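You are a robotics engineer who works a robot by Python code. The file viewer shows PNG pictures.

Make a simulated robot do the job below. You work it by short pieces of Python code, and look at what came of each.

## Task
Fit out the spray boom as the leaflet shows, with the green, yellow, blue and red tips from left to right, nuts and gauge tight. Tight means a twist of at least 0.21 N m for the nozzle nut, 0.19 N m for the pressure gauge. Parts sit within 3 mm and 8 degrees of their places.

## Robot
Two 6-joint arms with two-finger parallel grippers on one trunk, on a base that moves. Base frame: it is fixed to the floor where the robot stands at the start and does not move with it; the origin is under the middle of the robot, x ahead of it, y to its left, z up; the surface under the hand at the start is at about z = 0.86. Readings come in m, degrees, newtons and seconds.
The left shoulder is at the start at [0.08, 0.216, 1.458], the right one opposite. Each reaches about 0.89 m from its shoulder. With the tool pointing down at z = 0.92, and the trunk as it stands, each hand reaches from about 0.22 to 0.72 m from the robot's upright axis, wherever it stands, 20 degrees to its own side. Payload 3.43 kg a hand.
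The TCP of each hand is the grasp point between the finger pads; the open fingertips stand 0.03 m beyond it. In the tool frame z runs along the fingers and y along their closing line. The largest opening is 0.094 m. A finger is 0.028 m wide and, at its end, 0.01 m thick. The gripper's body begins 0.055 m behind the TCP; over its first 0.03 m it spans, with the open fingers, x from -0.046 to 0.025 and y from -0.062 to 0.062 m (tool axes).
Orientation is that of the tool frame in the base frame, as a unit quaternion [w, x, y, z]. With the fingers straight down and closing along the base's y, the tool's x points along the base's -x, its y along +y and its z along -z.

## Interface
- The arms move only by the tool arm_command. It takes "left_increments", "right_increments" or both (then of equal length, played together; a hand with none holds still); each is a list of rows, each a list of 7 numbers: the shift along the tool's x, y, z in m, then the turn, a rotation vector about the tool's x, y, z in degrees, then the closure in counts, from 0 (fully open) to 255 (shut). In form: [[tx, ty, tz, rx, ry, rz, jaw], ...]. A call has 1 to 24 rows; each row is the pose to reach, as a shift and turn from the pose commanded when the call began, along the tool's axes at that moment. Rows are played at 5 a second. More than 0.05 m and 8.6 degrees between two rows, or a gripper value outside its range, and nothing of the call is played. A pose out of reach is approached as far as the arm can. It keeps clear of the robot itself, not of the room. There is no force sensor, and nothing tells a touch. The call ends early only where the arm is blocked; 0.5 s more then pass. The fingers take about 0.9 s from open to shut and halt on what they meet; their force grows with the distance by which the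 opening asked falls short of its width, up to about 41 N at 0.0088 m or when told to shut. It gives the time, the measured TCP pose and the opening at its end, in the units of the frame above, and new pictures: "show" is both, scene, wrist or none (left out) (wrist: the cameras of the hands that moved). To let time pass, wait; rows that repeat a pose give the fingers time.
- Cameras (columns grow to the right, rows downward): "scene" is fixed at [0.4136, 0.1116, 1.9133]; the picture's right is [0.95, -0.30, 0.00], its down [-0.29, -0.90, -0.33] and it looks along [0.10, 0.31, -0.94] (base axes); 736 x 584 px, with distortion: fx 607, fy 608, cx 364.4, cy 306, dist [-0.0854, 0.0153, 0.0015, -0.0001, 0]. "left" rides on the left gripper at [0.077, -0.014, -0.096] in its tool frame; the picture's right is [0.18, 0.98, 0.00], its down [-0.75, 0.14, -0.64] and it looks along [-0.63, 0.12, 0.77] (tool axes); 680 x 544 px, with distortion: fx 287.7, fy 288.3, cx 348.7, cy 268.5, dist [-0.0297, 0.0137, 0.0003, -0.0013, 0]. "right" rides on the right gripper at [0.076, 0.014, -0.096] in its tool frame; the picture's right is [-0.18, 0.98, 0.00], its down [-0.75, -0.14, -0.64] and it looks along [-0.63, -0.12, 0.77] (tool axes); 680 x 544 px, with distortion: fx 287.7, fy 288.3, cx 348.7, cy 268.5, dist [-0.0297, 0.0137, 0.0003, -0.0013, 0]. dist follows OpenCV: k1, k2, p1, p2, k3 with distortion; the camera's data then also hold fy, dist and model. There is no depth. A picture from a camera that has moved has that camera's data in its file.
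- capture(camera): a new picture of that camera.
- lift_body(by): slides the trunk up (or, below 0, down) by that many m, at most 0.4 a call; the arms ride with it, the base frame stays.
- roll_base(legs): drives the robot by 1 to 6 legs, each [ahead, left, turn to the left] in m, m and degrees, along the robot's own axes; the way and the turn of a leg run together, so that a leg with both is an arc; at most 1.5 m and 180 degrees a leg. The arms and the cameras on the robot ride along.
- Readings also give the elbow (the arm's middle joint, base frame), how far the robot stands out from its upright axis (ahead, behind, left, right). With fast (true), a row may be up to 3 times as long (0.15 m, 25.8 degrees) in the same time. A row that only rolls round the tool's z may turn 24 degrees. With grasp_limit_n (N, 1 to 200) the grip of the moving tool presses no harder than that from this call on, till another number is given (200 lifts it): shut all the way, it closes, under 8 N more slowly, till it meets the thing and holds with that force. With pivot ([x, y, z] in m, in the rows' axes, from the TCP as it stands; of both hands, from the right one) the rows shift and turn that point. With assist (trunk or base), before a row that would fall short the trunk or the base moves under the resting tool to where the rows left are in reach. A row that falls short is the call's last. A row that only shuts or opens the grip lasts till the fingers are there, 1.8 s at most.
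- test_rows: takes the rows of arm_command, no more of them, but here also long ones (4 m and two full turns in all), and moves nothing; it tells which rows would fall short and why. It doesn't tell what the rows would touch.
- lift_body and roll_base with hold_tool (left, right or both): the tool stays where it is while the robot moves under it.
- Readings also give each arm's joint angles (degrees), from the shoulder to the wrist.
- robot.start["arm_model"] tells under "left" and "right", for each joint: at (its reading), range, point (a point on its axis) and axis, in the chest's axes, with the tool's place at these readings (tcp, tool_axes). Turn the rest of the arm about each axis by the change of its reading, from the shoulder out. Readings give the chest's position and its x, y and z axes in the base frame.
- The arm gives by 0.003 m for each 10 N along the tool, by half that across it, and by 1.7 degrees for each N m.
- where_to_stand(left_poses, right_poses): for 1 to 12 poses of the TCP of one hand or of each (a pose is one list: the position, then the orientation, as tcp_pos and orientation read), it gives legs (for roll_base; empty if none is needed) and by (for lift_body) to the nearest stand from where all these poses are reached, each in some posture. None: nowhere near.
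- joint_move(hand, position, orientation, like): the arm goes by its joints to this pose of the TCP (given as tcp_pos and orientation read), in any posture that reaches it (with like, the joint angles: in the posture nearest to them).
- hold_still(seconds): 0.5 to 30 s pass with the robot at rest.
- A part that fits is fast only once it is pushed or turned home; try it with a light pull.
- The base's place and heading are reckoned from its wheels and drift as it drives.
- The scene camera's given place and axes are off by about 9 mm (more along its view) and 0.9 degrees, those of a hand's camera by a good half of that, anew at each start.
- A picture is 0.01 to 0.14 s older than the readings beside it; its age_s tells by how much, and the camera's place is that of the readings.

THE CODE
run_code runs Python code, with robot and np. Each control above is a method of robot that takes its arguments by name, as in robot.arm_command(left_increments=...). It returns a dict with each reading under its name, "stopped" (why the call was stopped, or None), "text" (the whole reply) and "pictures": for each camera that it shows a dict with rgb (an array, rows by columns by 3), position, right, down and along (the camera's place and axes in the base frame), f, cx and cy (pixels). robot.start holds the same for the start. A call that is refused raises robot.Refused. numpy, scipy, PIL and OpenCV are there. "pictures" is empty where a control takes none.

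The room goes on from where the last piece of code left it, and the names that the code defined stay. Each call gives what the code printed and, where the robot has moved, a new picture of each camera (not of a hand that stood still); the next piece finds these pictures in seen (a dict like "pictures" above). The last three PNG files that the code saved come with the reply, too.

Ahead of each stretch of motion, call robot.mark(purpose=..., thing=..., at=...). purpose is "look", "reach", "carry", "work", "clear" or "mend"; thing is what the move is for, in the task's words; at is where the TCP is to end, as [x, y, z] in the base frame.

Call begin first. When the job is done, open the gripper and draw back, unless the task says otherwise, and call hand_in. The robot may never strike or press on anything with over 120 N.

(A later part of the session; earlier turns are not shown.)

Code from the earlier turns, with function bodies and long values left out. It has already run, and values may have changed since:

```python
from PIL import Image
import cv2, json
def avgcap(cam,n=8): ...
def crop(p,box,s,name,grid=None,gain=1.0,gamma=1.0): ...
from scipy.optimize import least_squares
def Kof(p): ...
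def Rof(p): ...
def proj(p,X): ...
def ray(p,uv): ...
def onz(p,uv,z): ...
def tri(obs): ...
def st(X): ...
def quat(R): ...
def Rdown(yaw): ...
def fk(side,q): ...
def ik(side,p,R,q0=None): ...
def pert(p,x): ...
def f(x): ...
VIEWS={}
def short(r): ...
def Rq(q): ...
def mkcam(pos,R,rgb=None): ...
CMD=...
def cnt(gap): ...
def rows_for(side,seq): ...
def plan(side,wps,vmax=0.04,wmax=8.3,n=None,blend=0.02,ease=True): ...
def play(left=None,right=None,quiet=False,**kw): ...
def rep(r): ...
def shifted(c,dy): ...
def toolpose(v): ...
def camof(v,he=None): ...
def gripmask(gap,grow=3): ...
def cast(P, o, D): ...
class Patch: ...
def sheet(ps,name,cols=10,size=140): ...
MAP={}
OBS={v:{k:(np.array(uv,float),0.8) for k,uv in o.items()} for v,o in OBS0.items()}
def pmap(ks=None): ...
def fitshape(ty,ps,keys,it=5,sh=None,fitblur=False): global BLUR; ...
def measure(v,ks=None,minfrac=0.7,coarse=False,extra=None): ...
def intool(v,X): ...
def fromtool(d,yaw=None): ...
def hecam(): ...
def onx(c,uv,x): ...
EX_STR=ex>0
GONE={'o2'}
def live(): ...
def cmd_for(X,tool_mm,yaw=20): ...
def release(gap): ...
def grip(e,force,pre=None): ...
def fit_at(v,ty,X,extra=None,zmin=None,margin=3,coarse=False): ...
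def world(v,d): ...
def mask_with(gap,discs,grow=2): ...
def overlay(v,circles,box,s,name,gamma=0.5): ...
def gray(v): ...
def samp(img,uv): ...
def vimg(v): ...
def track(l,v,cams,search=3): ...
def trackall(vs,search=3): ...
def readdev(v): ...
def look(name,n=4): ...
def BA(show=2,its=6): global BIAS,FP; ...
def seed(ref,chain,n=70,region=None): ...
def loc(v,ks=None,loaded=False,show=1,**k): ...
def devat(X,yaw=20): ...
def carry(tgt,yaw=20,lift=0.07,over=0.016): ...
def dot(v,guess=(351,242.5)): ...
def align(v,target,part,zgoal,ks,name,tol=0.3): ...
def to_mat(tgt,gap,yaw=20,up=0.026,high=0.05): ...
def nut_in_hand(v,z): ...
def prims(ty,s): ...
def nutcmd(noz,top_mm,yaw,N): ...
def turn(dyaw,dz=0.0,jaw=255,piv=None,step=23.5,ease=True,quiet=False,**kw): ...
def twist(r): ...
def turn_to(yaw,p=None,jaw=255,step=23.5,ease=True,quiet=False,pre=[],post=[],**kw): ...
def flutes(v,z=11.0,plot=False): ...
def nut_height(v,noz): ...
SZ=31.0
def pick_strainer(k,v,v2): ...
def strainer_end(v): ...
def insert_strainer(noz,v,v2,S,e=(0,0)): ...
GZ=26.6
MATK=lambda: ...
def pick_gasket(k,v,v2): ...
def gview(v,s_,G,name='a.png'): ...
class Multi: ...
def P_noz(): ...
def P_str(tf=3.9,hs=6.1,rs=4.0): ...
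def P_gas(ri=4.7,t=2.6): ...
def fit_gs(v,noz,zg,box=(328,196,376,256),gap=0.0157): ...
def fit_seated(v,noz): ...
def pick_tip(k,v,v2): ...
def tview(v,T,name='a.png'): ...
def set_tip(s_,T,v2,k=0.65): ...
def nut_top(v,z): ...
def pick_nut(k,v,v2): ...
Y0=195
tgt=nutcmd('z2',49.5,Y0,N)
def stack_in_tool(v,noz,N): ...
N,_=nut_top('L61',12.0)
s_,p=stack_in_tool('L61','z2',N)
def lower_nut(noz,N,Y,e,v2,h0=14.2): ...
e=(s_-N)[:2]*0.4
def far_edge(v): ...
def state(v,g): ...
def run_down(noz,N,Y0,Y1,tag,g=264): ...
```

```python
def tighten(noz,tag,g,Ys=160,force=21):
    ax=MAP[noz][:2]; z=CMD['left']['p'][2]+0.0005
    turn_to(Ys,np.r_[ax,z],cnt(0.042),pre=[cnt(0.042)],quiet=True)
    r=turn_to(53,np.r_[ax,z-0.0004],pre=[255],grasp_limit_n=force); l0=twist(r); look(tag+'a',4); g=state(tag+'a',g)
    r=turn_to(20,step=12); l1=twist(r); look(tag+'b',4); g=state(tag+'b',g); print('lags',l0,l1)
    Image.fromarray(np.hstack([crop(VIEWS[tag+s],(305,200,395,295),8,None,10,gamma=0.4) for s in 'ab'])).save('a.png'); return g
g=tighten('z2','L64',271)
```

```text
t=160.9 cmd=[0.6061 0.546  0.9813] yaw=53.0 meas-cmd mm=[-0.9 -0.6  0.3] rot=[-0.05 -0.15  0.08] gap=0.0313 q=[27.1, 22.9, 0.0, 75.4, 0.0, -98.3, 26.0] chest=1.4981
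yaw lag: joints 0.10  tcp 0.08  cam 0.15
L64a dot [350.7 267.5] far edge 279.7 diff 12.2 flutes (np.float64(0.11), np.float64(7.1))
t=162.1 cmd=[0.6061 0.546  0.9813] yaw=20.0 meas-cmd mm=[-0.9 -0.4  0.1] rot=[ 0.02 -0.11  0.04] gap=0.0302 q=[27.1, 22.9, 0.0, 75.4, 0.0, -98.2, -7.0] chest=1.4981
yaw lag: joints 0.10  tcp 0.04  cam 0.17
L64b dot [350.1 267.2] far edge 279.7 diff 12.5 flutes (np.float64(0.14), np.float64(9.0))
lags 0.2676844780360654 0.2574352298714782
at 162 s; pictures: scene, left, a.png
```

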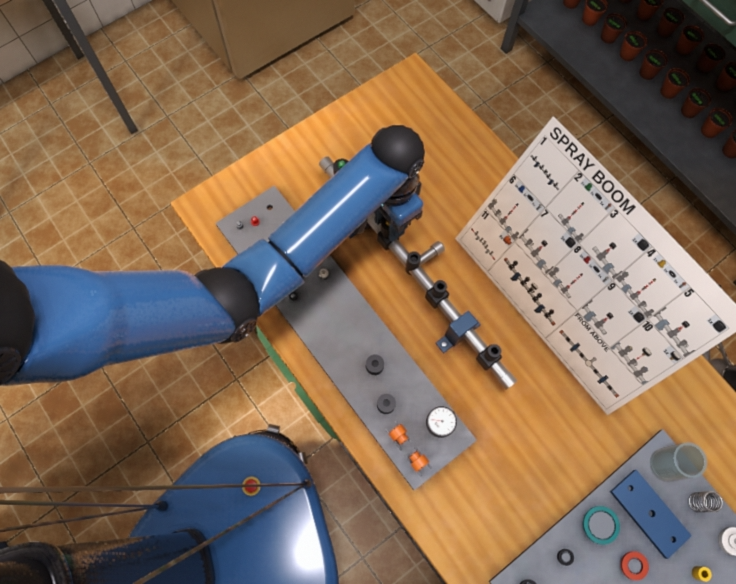

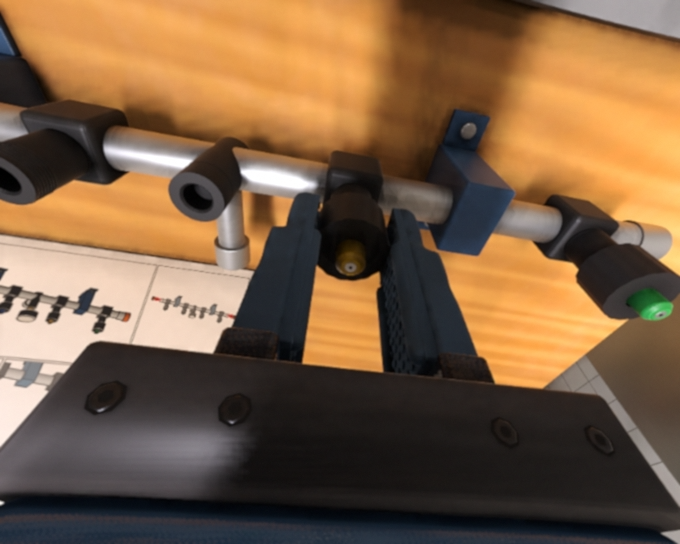

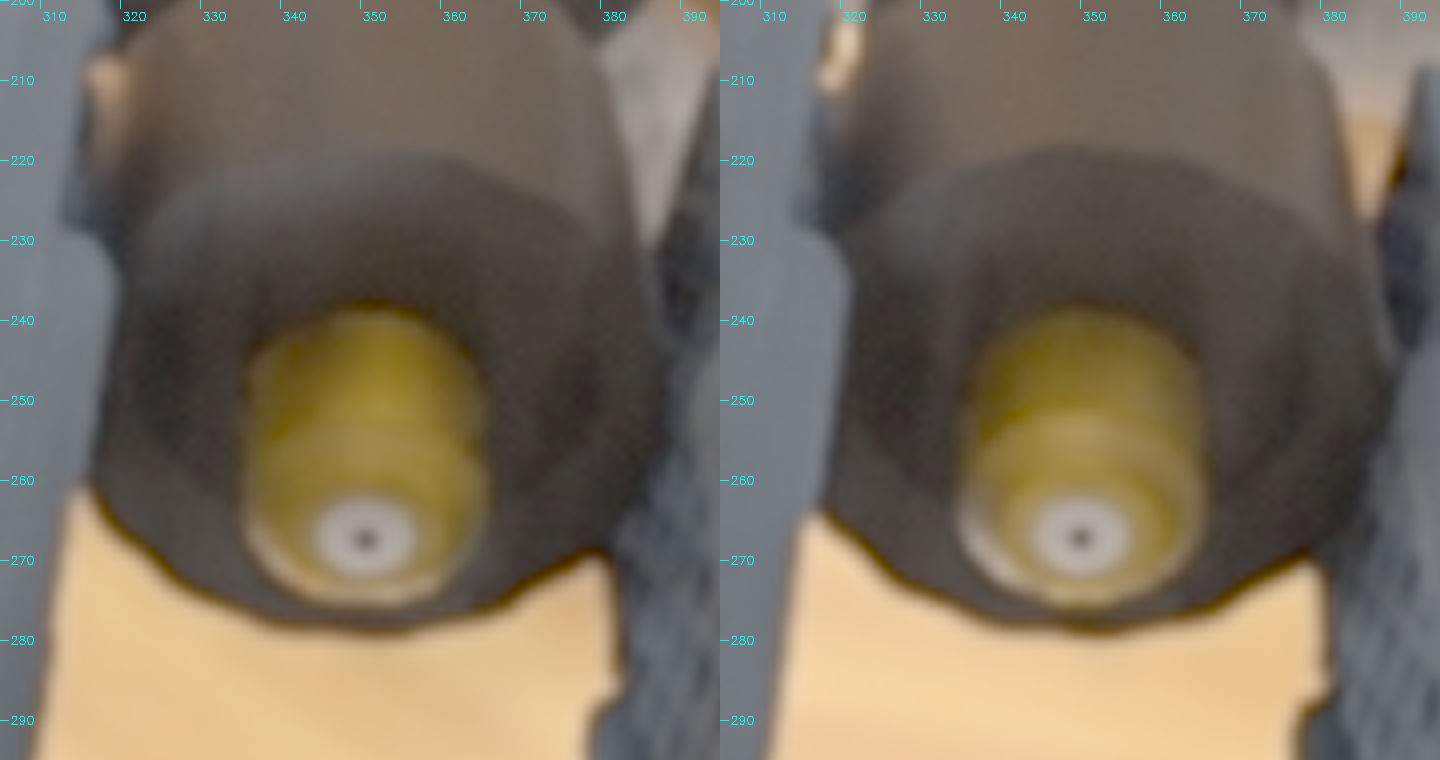

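```python
r=turn_to(10,step=5); lag=twist(r); look('L65',4); state('L65',g); print(lag)
```

```text
t=162.9 cmd=[0.6061 0.546  0.9813] yaw=10.0 meas-cmd mm=[-0.9 -0.4  0.1] rot=[-0.1  -0.12  0.55] gap=0.0302 q=[27.1, 22.8, 0.0, 75.5, 0.0, -98.2, -16.6] chest=1.4981
yaw lag: joints 0.50  tcp 0.55  cam 0.70
L65 dot [349.9 267.2] far edge 279.7 diff 12.5 flutes (np.float64(0.14), np.float64(8.8))
0.7420811903061181
at 163 s; pictures: scene, left
```

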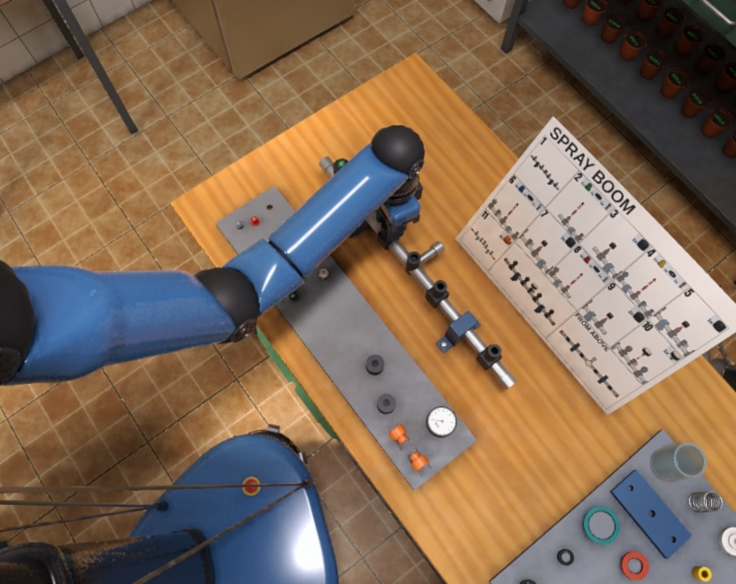

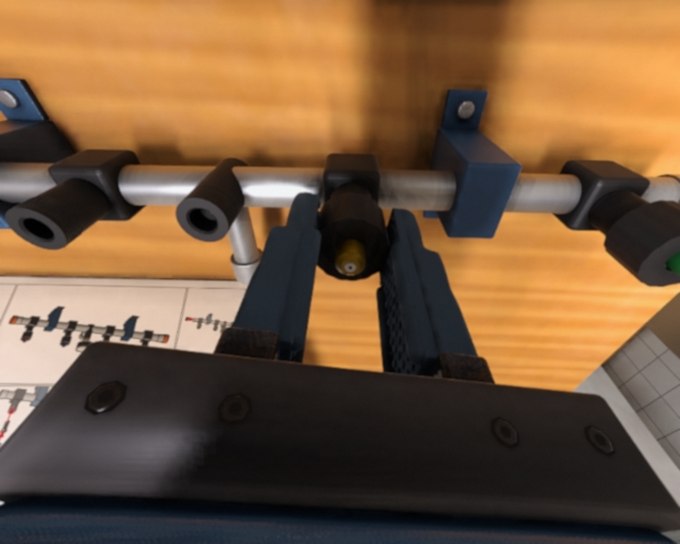

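```python
r=turn_to(-2,step=6); lag=twist(r); look('L66',4); state('L66',g); print(lag)
Image.fromarray(np.hstack([crop(VIEWS[v],(305,200,395,295),8,None,10,gamma=0.4) for v in('L65','L66')])).save('a.png')
```

```text
t=163.6 cmd=[0.6061 0.546  0.9813] yaw=-2.0 meas-cmd mm=[-0.9 -0.3 -0. ] rot=[ 0.11 -0.12  0.62] gap=0.0302 q=[27.1, 22.8, 0.0, 75.5, 0.0, -98.2, -28.5] chest=1.4981
yaw lag: joints 0.60  tcp 0.62  cam 0.75
L66 dot [349.8 267.1] far edge 279.7 diff 12.6 flutes (np.float64(0.14), np.float64(8.6))
0.8138215194857117
at 164 s; pictures: scene, left, a.png
```

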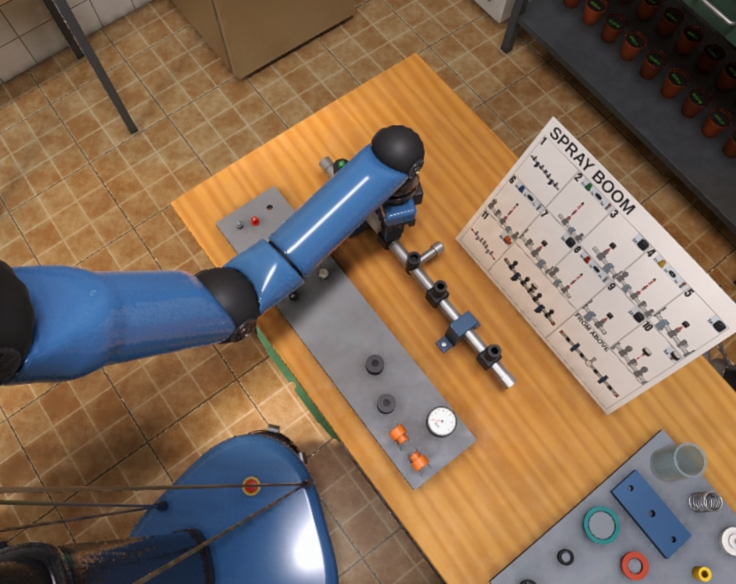

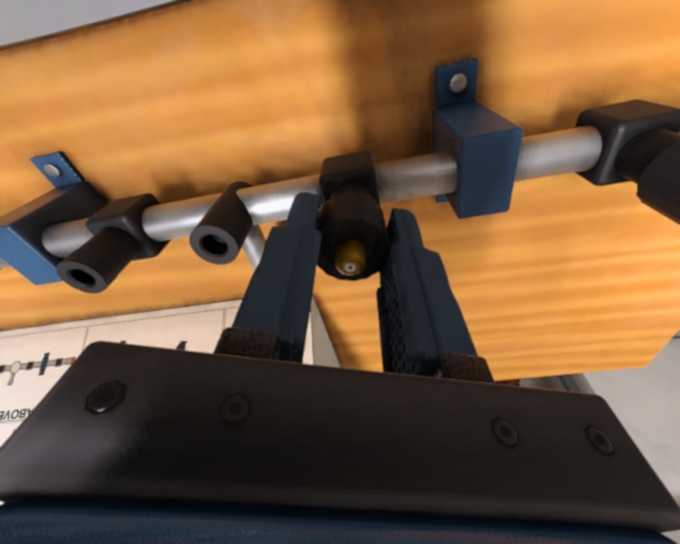

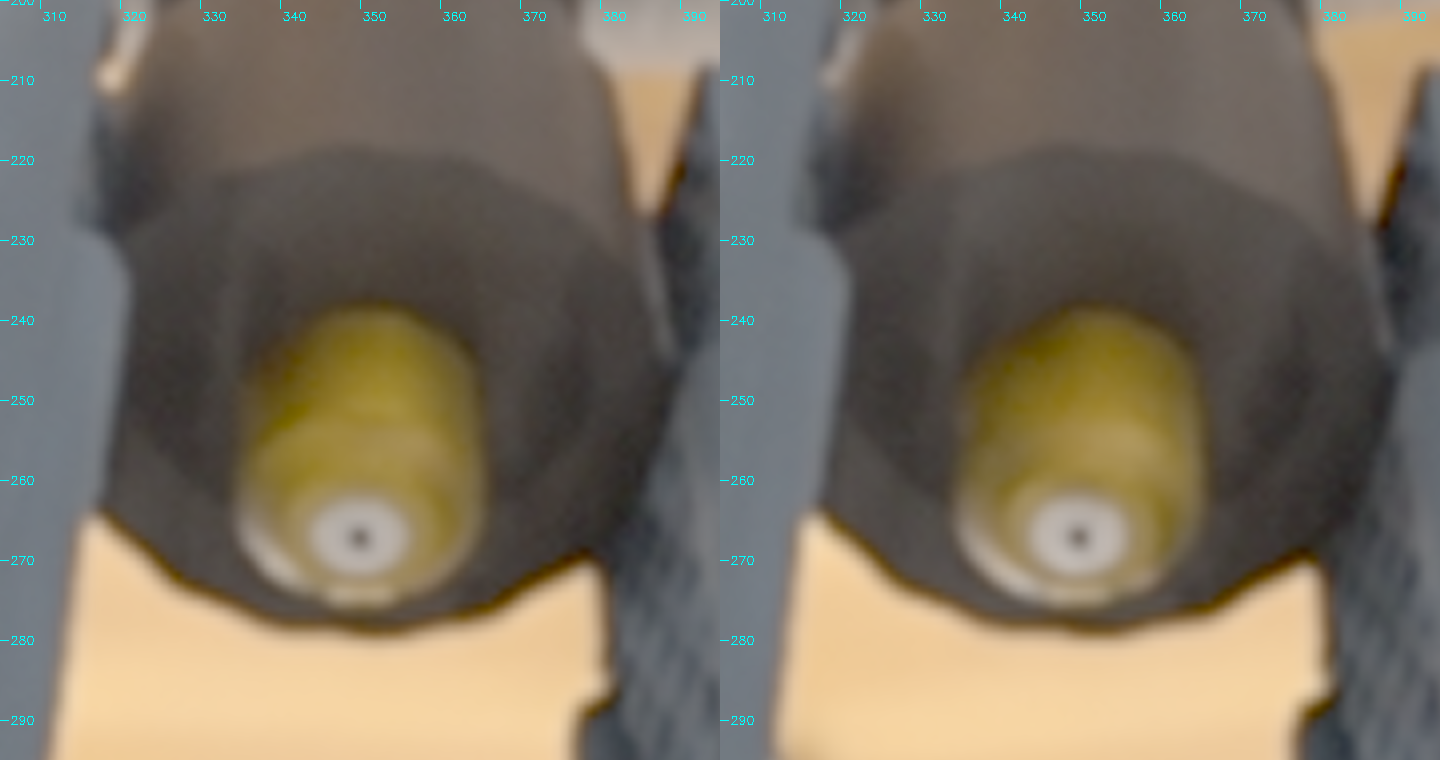

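```python
robot.mark(purpose='clear',thing='nozzle nut',at=list(CMD['left']['p']+[0,0,0.04]))
r=release(0.044); print('unloaded',twist(r))
tgt=cmd_for(MAP['w1'],[0,0.15,SZ])
robot.mark(purpose='reach',thing='white strainer',at=list(tgt))
r=play(to_mat(tgt,0.026,20,up=0.05)); look('L67',5)
loc('L67',MATK()); print(intool('L67',MAP['w1']))
crop(VIEWS['L67'],(290,170,420,280),6,'a.png',10,gamma=0.6)
```

```text
yaw lag: joints 0.00  tcp -0.06  cam 0.05
unloaded 0.15189540718704672
t=166.8 cmd=[0.4763 0.52   0.922 ] yaw=20.0 meas-cmd mm=[-2.5 -0.7  0.7] rot=[ 0.    0.   -0.08] gap=0.0282 q=[32.7, 1.9, 0.0, 93.3, 0.1, -95.2, -12.8] chest=1.4981
cost 1034 HE [ 69.34 -12.2  -82.2 ] [ 0.57 -0.24  0.28] bias [-0.   0.3  0. ] [0.06 0.07 0.  ]
  L67 [5.  0.5] dev [-0.53 -0.05  1.02] [-0.07 -0.09  0.01]
[-0.4816  0.1013 32.0538]
at 167 s; pictures: scene, left, a.png
```

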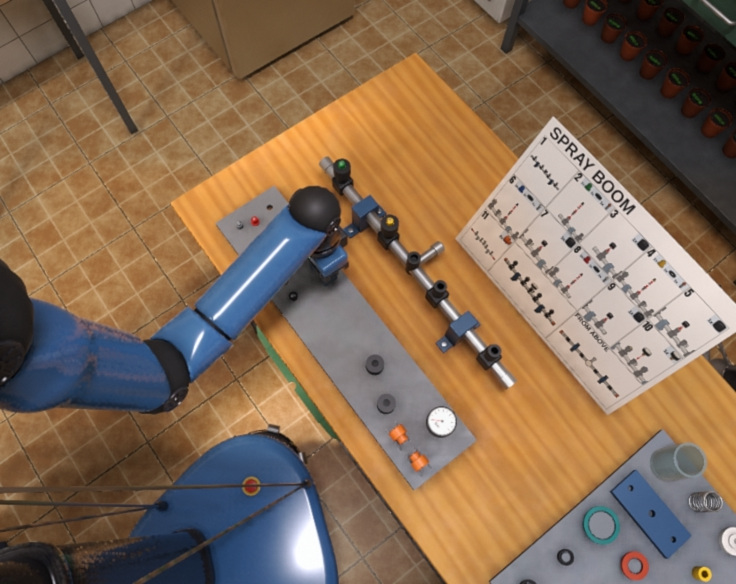

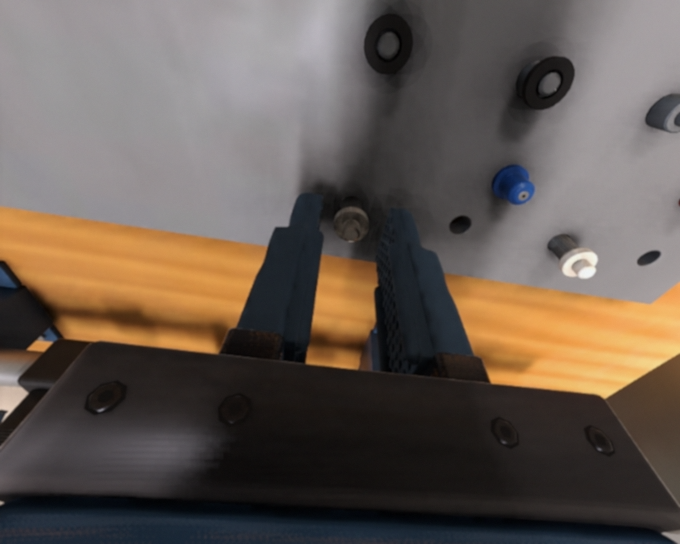

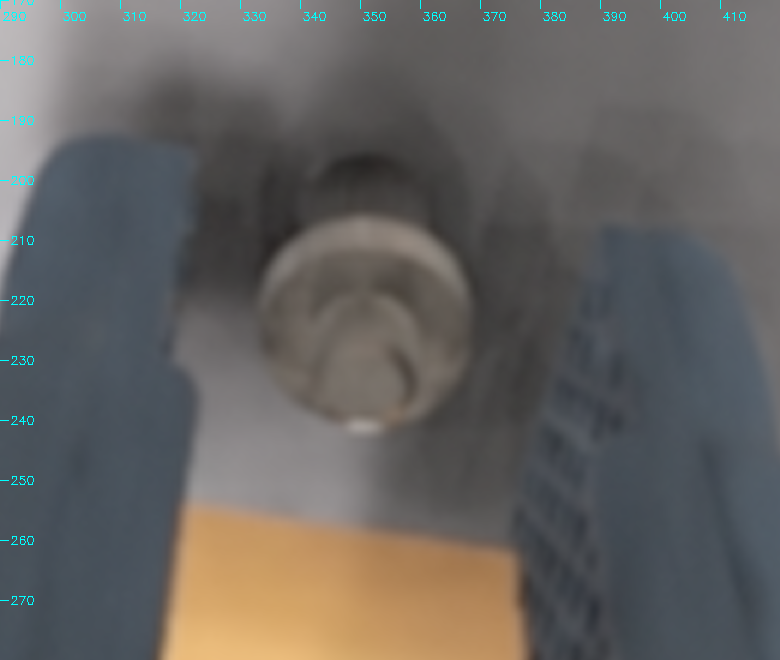

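```python
def pick_strainer(k,v,v2):
    e=intool(v,MAP[k])-[0,0.15,SZ]; e[:2]*=0.6; e[2]=e[2] if e[2]<-0.4 else (e[2]*0.4 if e[2]>1 else 0)
    if np.linalg.norm(e)<0.55: e*=0
    r=grip(e,15); assert 0.0055<r['left_finger_gap']<0.009
    look(v2,4); GONE.add(k); loc(v2,MATK()); S=intool(v2,MAP[k]); print('strainer in hand',S); return S
robot.mark(purpose='reach',thing='white strainer',at=list(CMD['left']['p']))
S=pick_strainer('w1','L67','L68')
MAP['z4']=MAP['z3']+(MAP['z3']-MAP['z1'])/2
tgt=cmd_for(MAP['z3']+[0,0,0.004],[S[0],0.15,S[2]+32.6])
robot.mark(purpose='carry',thing='white strainer',at=list(tgt))
r=play(carry(tgt,over=0.012)); look('L69',6)
KB=['z4','port','sL','sR']
measure('L69',KB,coarse=True); measure('L69',['z3'],minfrac=0.4,extra=EX_STR); trackall(['L69'],4); BA(1)
z=intool('L69',MAP['z3']); print(z,'direct',onz(hecam(),OBS['L69']['z3'][0],z[2]/1000)*1000,'end',strainer_end('L69'))
Image.fromarray(np.hstack([crop(VIEWS[v],(315,160,390,250),9,None,10,gamma=0.6) for v in('L44','L69')])).save('a.png')
```

```text
t=169.3 cmd=[0.4763 0.52   0.922 ] yaw=20.0 meas-cmd mm=[-0.4  0.5  1.7] rot=[ 0.11  0.02 -0.08] gap=0.0063 q=[32.7, 2.1, 0.0, 93.2, 0.0, -95.3, -12.8] chest=1.4981
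cost 1037 HE [ 69.35 -12.2  -82.2 ] [ 0.57 -0.24  0.28] bias [-0.1  0.3  0.1] [0.06 0.07 0.  ]
  L68 [4.  0.3] dev [-0.07  0.4   1.42] [-0.07 -0.04  0.01]
strainer in hand [ 0.0821 -0.1857 32.4854]
t=172.3 cmd=[0.6544 0.4149 1.0264] yaw=20.0 meas-cmd mm=[1.1 0.8 0.5] rot=[ 0.09  0.13 -0.08] gap=0.0063 q=[11.0, 24.3, 0.0, 81.4, 0.0, -105.7, 8.9] chest=1.4981
cost 1046 HE [ 69.4  -12.2  -82.23] [ 0.56 -0.24  0.28] bias [-0.   0.3  0.1] [0.05 0.07 0.  ]
  L69 [5.  1.9] dev [0.48 1.01 0.49] [-0.16 -0.01 -0.05]
[ 0.7938 -0.7006 69.7358] direct [ 1.22   -0.8864 69.7358] end 186.74110448360443
at 172 s; pictures: scene, left, a.png
```

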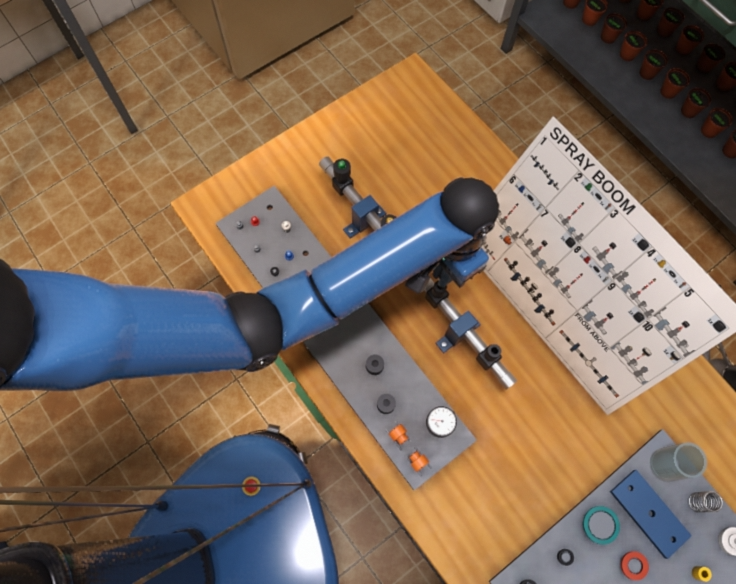

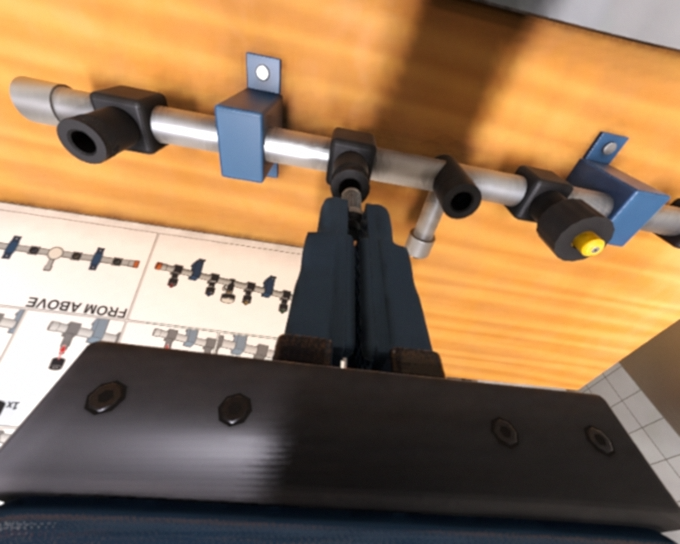

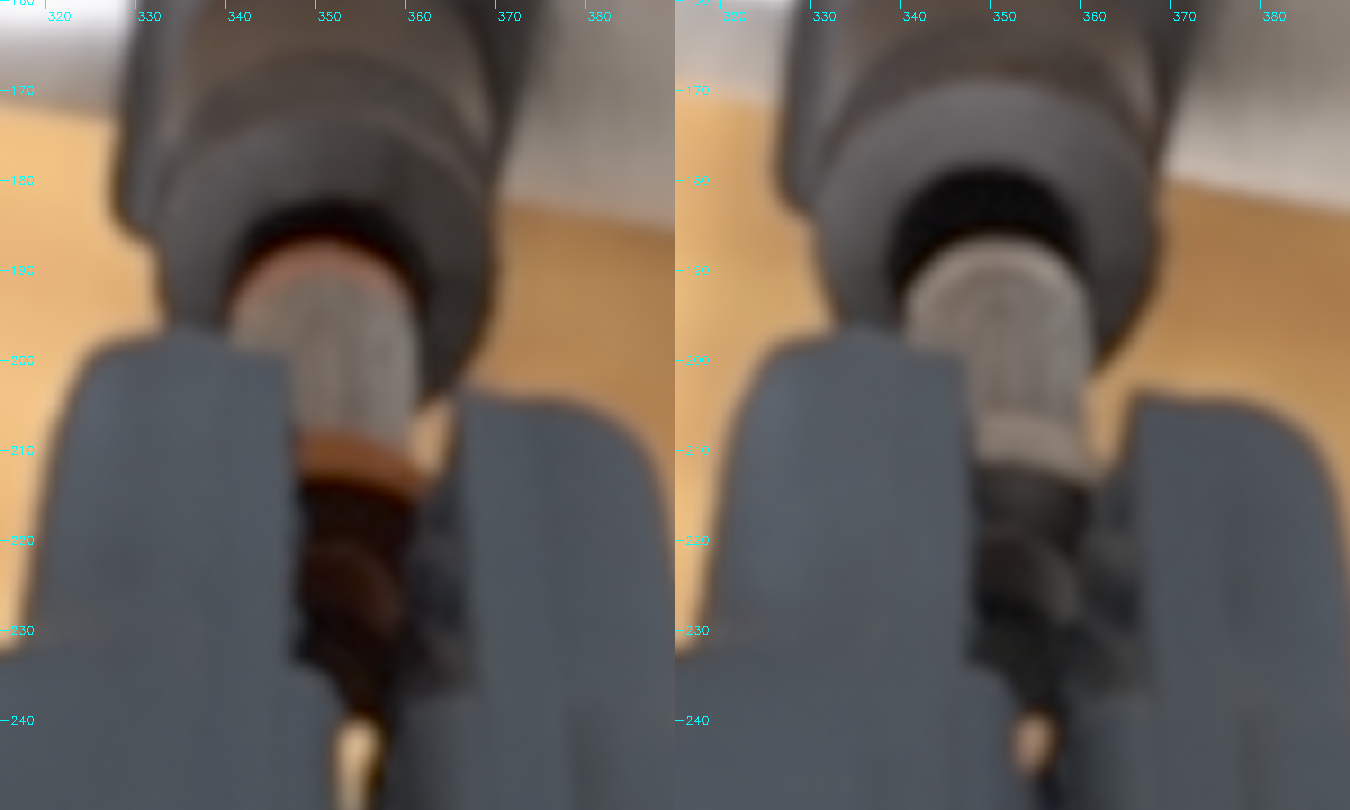

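```python
r=insert_strainer('z3','L69','L70',S,(0.8,-0.75))
seed('L69',['L70'],70); loc('L70',KB,True); print(intool('L70',MAP['z3']))
assert VIEWS['L70']['dev'][2]<0.0018
robot.mark(purpose='clear',thing='white strainer',at=list(CMD['left']['p']))
release(0.026); look('L71',5); loc('L71',KB)
def fit_str(v,noz):
    z=intool(v,MAP[noz]); m=gripmask(0.026,1); m[:213,:334]=True; m[:209,370:]=True; M=Multi(v,(324,196,380,250),m)
    fn=lambda x:[(P_noz(),np.array([x[2],x[3],z[2]]),(0,0)),(P_str(),np.array([x[0],x[1],z[2]]),(0,0))]
    x=M.fit(fn,[z[0],z[1],z[0],z[1]],[.12]*4,[1,1,.3,.3]); print(v,'strainer',np.round(x[:2],2),'noz',np.round(x[2:],2),'map',np.round(z,2),'rms',round(M.rms,1)); return M,world(v,[x[0],x[1],z[2]-3.9])
M,Sx=fit_str('L71','z3'); M2,_=fit_str('L46','z2'); Image.fromarray(np.vstack([M.show(),M2.show()])).save('a.png')
```

```text
t=174.0 cmd=[0.6539 0.4139 0.9928] yaw=20.0 meas-cmd mm=[0.2 0.1 0.9] rot=[ 0.11  0.02 -0.08] gap=0.0062 q=[10.7, 23.5, 0.0, 76.4, -0.1, -100.0, 9.2] chest=1.4981
seeded 56
cost 1070 HE [ 69.45 -12.21 -82.23] [ 0.56 -0.24  0.28] bias [-0.   0.3  0.1] [0.05 0.06 0.01]
  L70 [50.   0.5] dev [0.63 0.09 0.73] [-0.09  0.   -0.04]
[-0.2124  0.6842 36.5691]
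cost 1089 HE [ 69.44 -12.21 -82.24] [ 0.56 -0.24  0.28] bias [-0.   0.3  0.1] [0.05 0.06 0.01]
  L71 [40.   0.6] dev [ 0.37 -0.24 -0.19] [-0.1   0.04 -0.04]
L71 strainer [-0.68  0.55] noz [-0.54  1.08] map [-0.6   0.96 35.65] rms 10.4
L46 strainer [ 0.01 -0.06] noz [0.38 0.46] map [ 0.63  0.34 35.1 ] rms 5.8
at 175 s; pictures: scene, left, a.png
```

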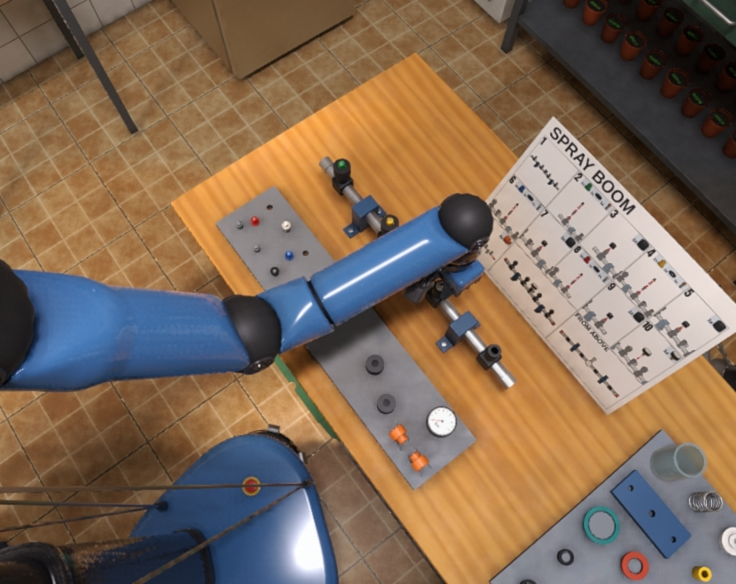

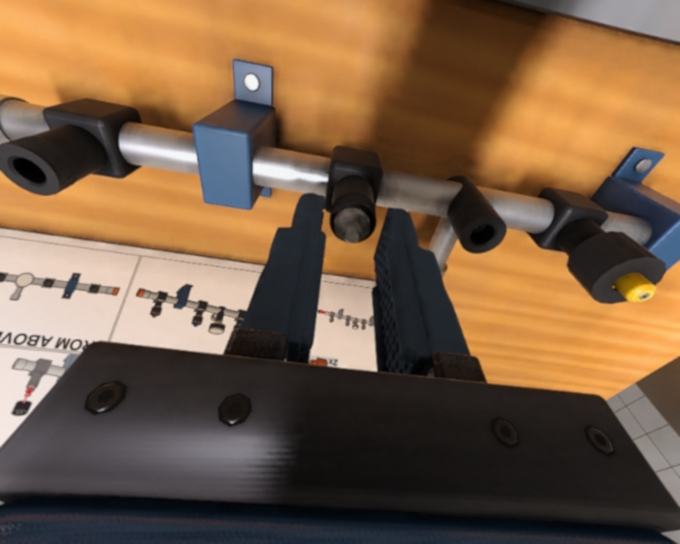

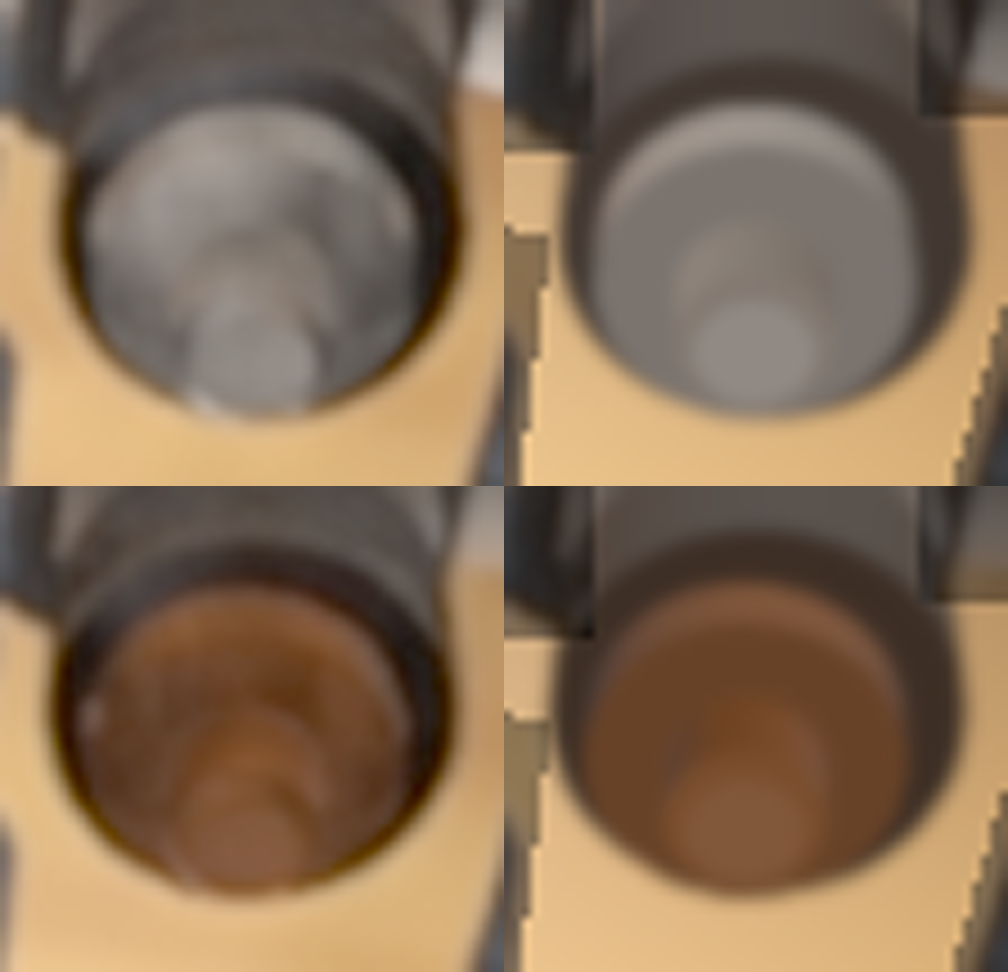

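```python
tgt=cmd_for(MAP['g1'],[0,0.15,GZ])
robot.mark(purpose='reach',thing='gasket',at=list(tgt))
r=play(to_mat(tgt,0.026)); look('L72',5); loc('L72',MATK()); print(intool('L72',MAP['g1']))
crop(VIEWS['L72'],(290,170,420,280),6,'a.png',10,gamma=0.6)
```

```text
t=177.9 cmd=[0.4123 0.4967 0.9104] yaw=20.0 meas-cmd mm=[-0.   2.  -1.2] rot=[0.23 0.04 0.04] gap=0.0263 q=[35.6, -8.2, 0.0, 101.6, -0.1, -93.4, -15.7] chest=1.4981
cost 1092 HE [ 69.44 -12.21 -82.24] [ 0.56 -0.24  0.28] bias [-0.   0.3  0.1] [0.05 0.07 0.01]
  L72 [3.  0.3] dev [-0.02  1.08 -0.69] [-0.01  0.06  0.05]
[ 0.3253 -0.9048 25.8935]
at 178 s; pictures: scene, left, a.png
```

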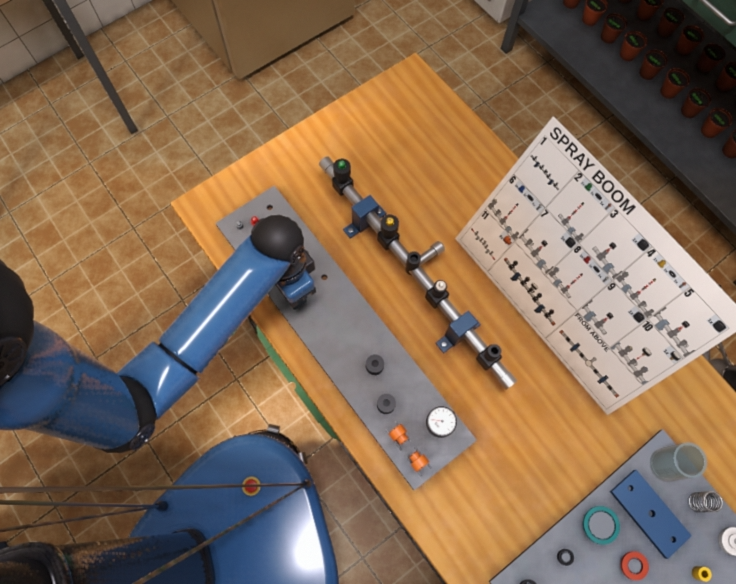

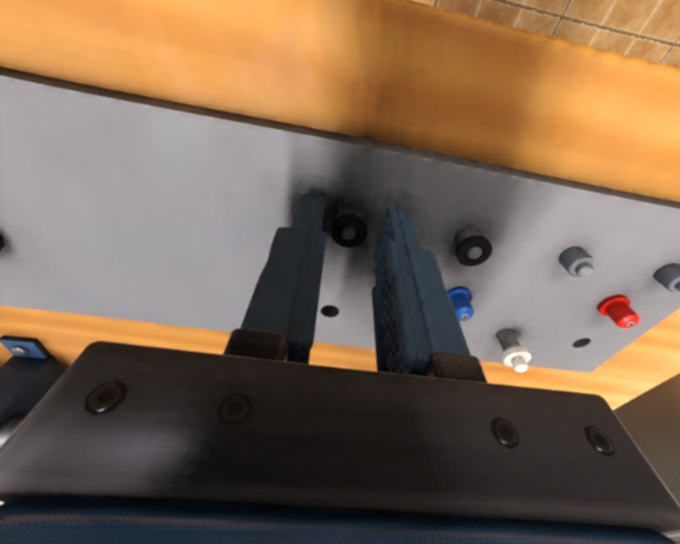

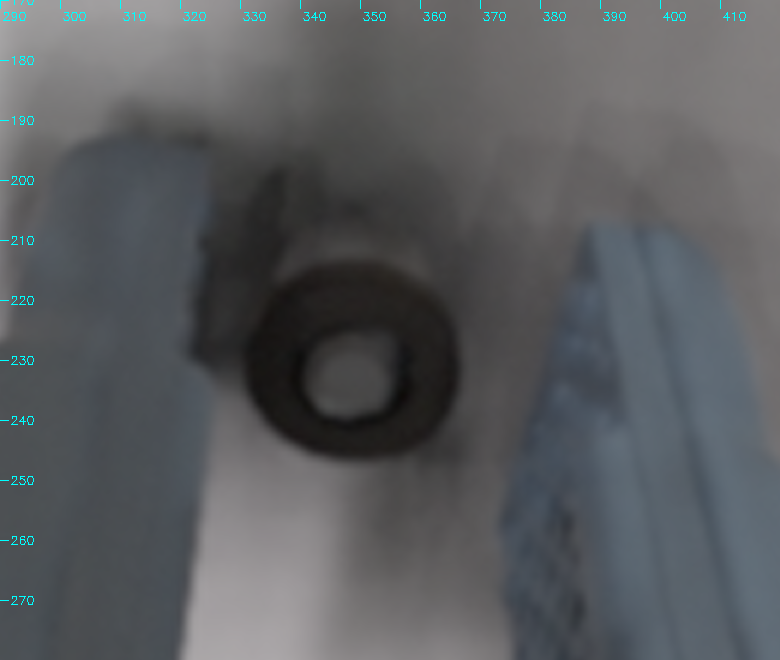

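```python
import inspect
robot.mark(purpose='reach',thing='gasket',at=list(CMD['left']['p']))
G=pick_gasket('g1','L72','L73')
tgt=cmd_for(Sx+[0,0,.0061+.003],[G[0],.15,G[2]+2.6])
robot.mark(purpose='carry',thing='gasket',at=list(tgt))
r=play(carry(tgt,over=0.014)); look('L74',5); loc('L74',KB)
M=fit_gs('L74','z3',G[2]); print(intool('L74',Sx)); M.show()
```

```text
t=179.6 cmd=[0.4124 0.4959 0.911 ] yaw=20.0 meas-cmd mm=[ 1.   0.9 -1.3] rot=[0.21 0.15 0.04] gap=0.0156 q=[35.3, -8.3, 0.0, 101.7, -0.1, -93.6, -15.4] chest=1.4981
cost 1095 HE [ 69.44 -12.22 -82.25] [ 0.56 -0.24  0.27] bias [-0.   0.3  0. ] [0.05 0.07 0.01]
  L73 [2.  0.3] dev [ 0.3   0.68 -0.75] [-0.03  0.12  0.01]
gasket on peg [ 0.2312  0.2911 26.4531]
t=182.8 cmd=[0.655  0.4143 0.9991] yaw=20.0 meas-cmd mm=[ 1.4  0.5 -0.4] rot=[-0.04  0.23 -0.08] gap=0.0156 q=[10.8, 23.8, 0.0, 77.0, -0.1, -101.0, 9.1] chest=1.4981
cost 1117 HE [ 69.48 -12.23 -82.27] [ 0.56 -0.24  0.27] bias [0.  0.3 0. ] [0.05 0.07 0.01]
  L74 [50.   0.4] dev [0.32 0.2  0.14] [-0.08  0.14 -0.03]
L74 strainer [0.21 0.21] gasket [ 0.41  0.13 26.43] tilt [-1.1 -4.1] noz [0.33 0.56] map [ 0.54  0.39 42.19] sd [0.08 0.12 0.18 0.14 0.19 2.1  1.71 0.09 0.19] rms 11.1
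[ 0.4945  0.0932 38.2903]
at 183 s; pictures: scene, left
```

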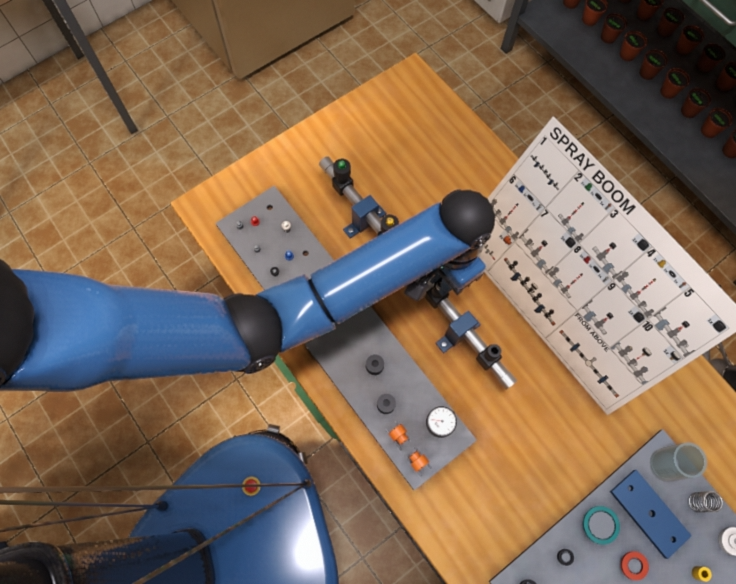

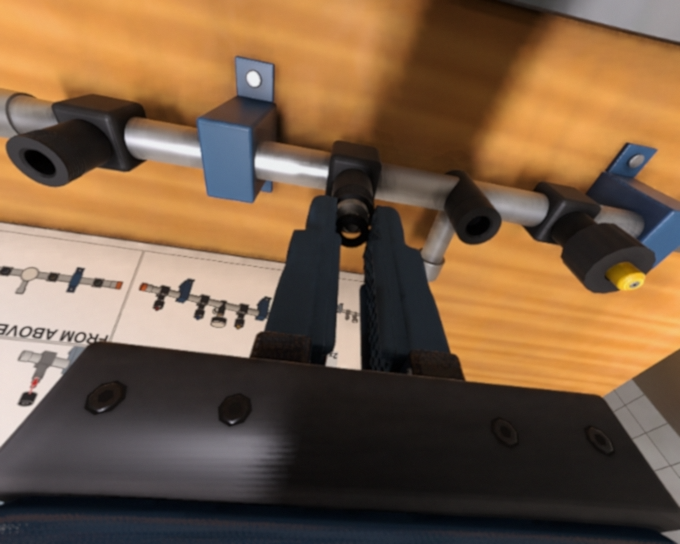

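```python
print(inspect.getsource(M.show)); M.show(); crop(VIEWS['L74'],(320,185,385,255),11,'b.png',10,gamma=0.45);
```

```text
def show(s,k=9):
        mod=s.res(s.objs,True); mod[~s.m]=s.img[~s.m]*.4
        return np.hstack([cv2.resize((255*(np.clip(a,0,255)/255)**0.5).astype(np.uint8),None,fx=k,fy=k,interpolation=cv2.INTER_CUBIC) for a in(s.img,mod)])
at 183 s; pictures: b.png
```

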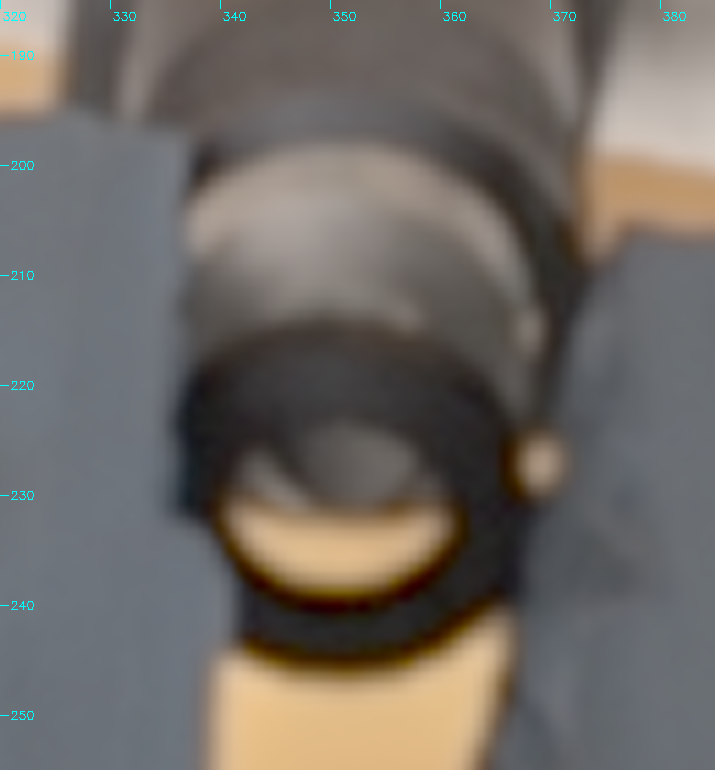

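```python
p0=CMD['left']['p'].copy()
robot.mark(purpose='carry',thing='gasket',at=list(p0-[0,0,0.0077]))
r=play([(p0-[0,0,d],20,255) for d in (0.0015,0.0035,0.0047)]); look('L75',5); loc('L75',KB,True)
M=fit_gs('L75','z3',G[2]); print(intool('L75',Sx)); Image.fromarray(M.show()).save('a.png')
```

```text
t=183.7 cmd=[0.655  0.4143 0.9944] yaw=20.0 meas-cmd mm=[ 0.2  0.1 -1.8] rot=[-0.04  0.23 -0.08] gap=0.0156 q=[10.7, 23.7, 0.0, 76.2, -0.1, -100.1, 9.2] chest=1.4981
cost 1127 HE [ 69.49 -12.23 -82.27] [ 0.56 -0.25  0.27] bias [0.  0.3 0. ] [0.05 0.07 0.01]
  L75 [45.   0.5] dev [ 0.44 -0.43 -0.76] [-0.09  0.12 -0.03]
L75 strainer [-0.21  0.79] gasket [ 0.18  0.41 26.43] tilt [ 1.8 -2.2] noz [0.19 1.18] map [ 0.45  1.   36.62] sd [0.07 0.1  0.24 0.15 0.19 2.01 2.4  0.25 0.27] rms 7.2
[ 0.4128  0.7281 32.6955]
at 184 s; pictures: scene, left, a.png
```

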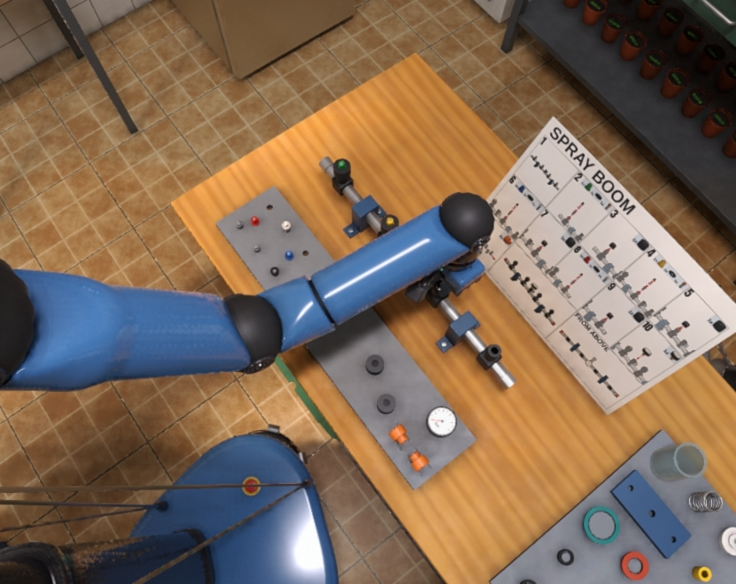

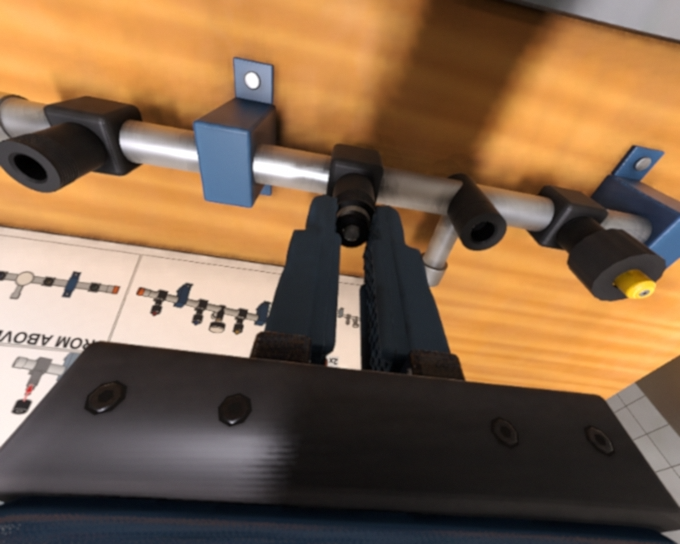

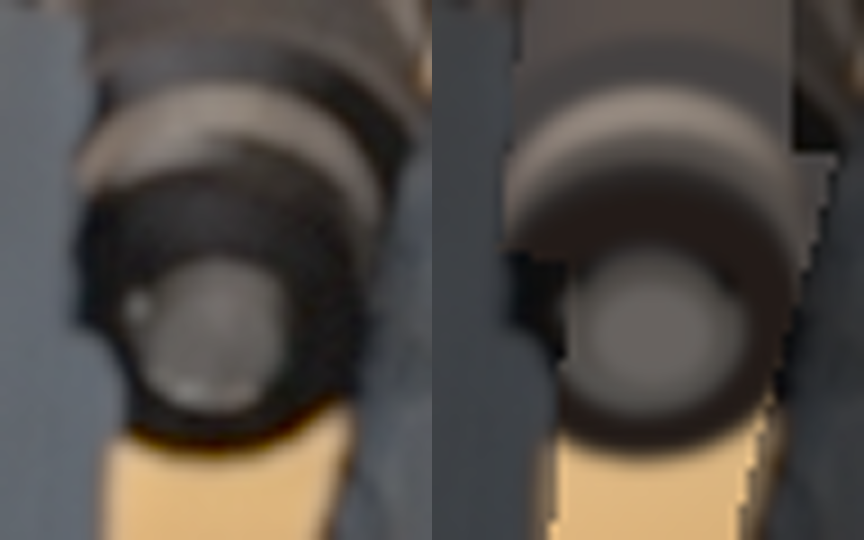

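```python
p0=CMD['left']['p']+fromtool([-0.05,0.3,0])
r=play([(p0-[0,0,d],20,255) for d in (0.0012,0.0024)]); look('L76',5); loc('L76',KB,True)
M=fit_gs('L76','z3',G[2]); print(intool('L76',Sx)); Image.fromarray(M.show()).save('a.png')
```

```text
t=184.7 cmd=[0.6549 0.4146 0.992 ] yaw=20.0 meas-cmd mm=[ 0.3 -0.7 -0.3] rot=[-0.02  0.11 -0.08] gap=0.0156 q=[10.7, 23.7, 0.0, 76.0, -0.1, -99.8, 9.2] chest=1.4982
cost 1135 HE [ 69.5  -12.24 -82.27] [ 0.56 -0.25  0.26] bias [0.  0.3 0. ] [0.05 0.07 0.01]
  L76 [46.   0.4] dev [ 0.13 -0.55  0.46] [-0.06  0.09 -0.02]
L76 strainer [-0.46  0.47] gasket [-0.36  0.16 26.44] tilt [-0.9  3.3] noz [-0.36  1.14] map [ 0.2   0.68 35.47] sd [0.08 0.1  0.19 0.18 0.17 2.24 1.98 0.21 0.26] rms 6.7
[ 0.1597  0.424  31.518 ]
at 185 s; pictures: scene, a.png
```

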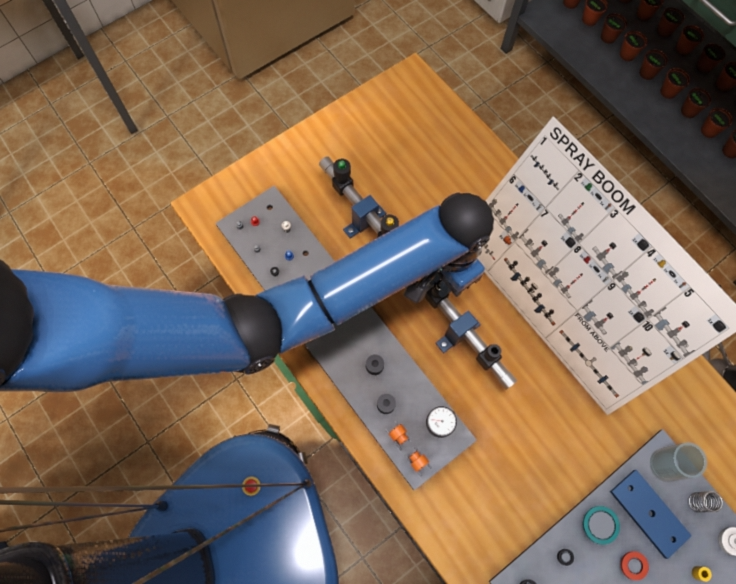

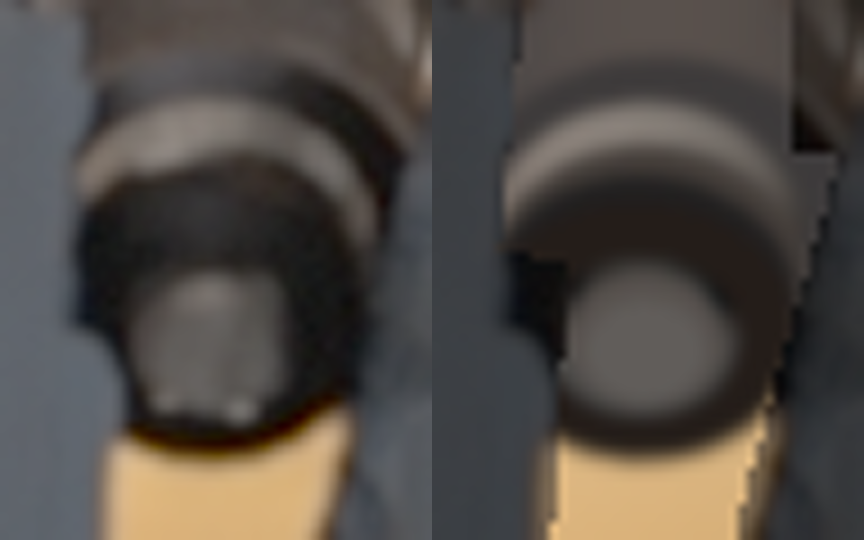

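```python
p0=CMD['left']['p']-[0,0,0.0007]
play([(p0,20,255)],quiet=True)
robot.mark(purpose='clear',thing='gasket',at=list(p0))
release(0.026); look('L77',5); loc('L77',KB)
M,Sx2=fit_seated('L77','z3'); print(Sx,Sx2); Image.fromarray(M.show()).save('a.png')
```

```text
cost 1135 HE [ 69.5  -12.24 -82.27] [ 0.56 -0.25  0.26] bias [ 0.   0.3 -0. ] [0.05 0.07 0.01]
  L77 [38.   0.4] dev [ 0.59 -0.76 -0.48] [-0.01  0.12 -0.02]
L77 strainer [-0.71  1.45] gasket [0.54 1.75] gasket top over nozzle 7.71 noz [0.73 1.15] map [ 0.53  1.02 33.82] rms 7.8
[0.6547 0.4144 0.9609] [0.6556 0.4154 0.9609]
at 186 s; pictures: scene, left, a.png
```

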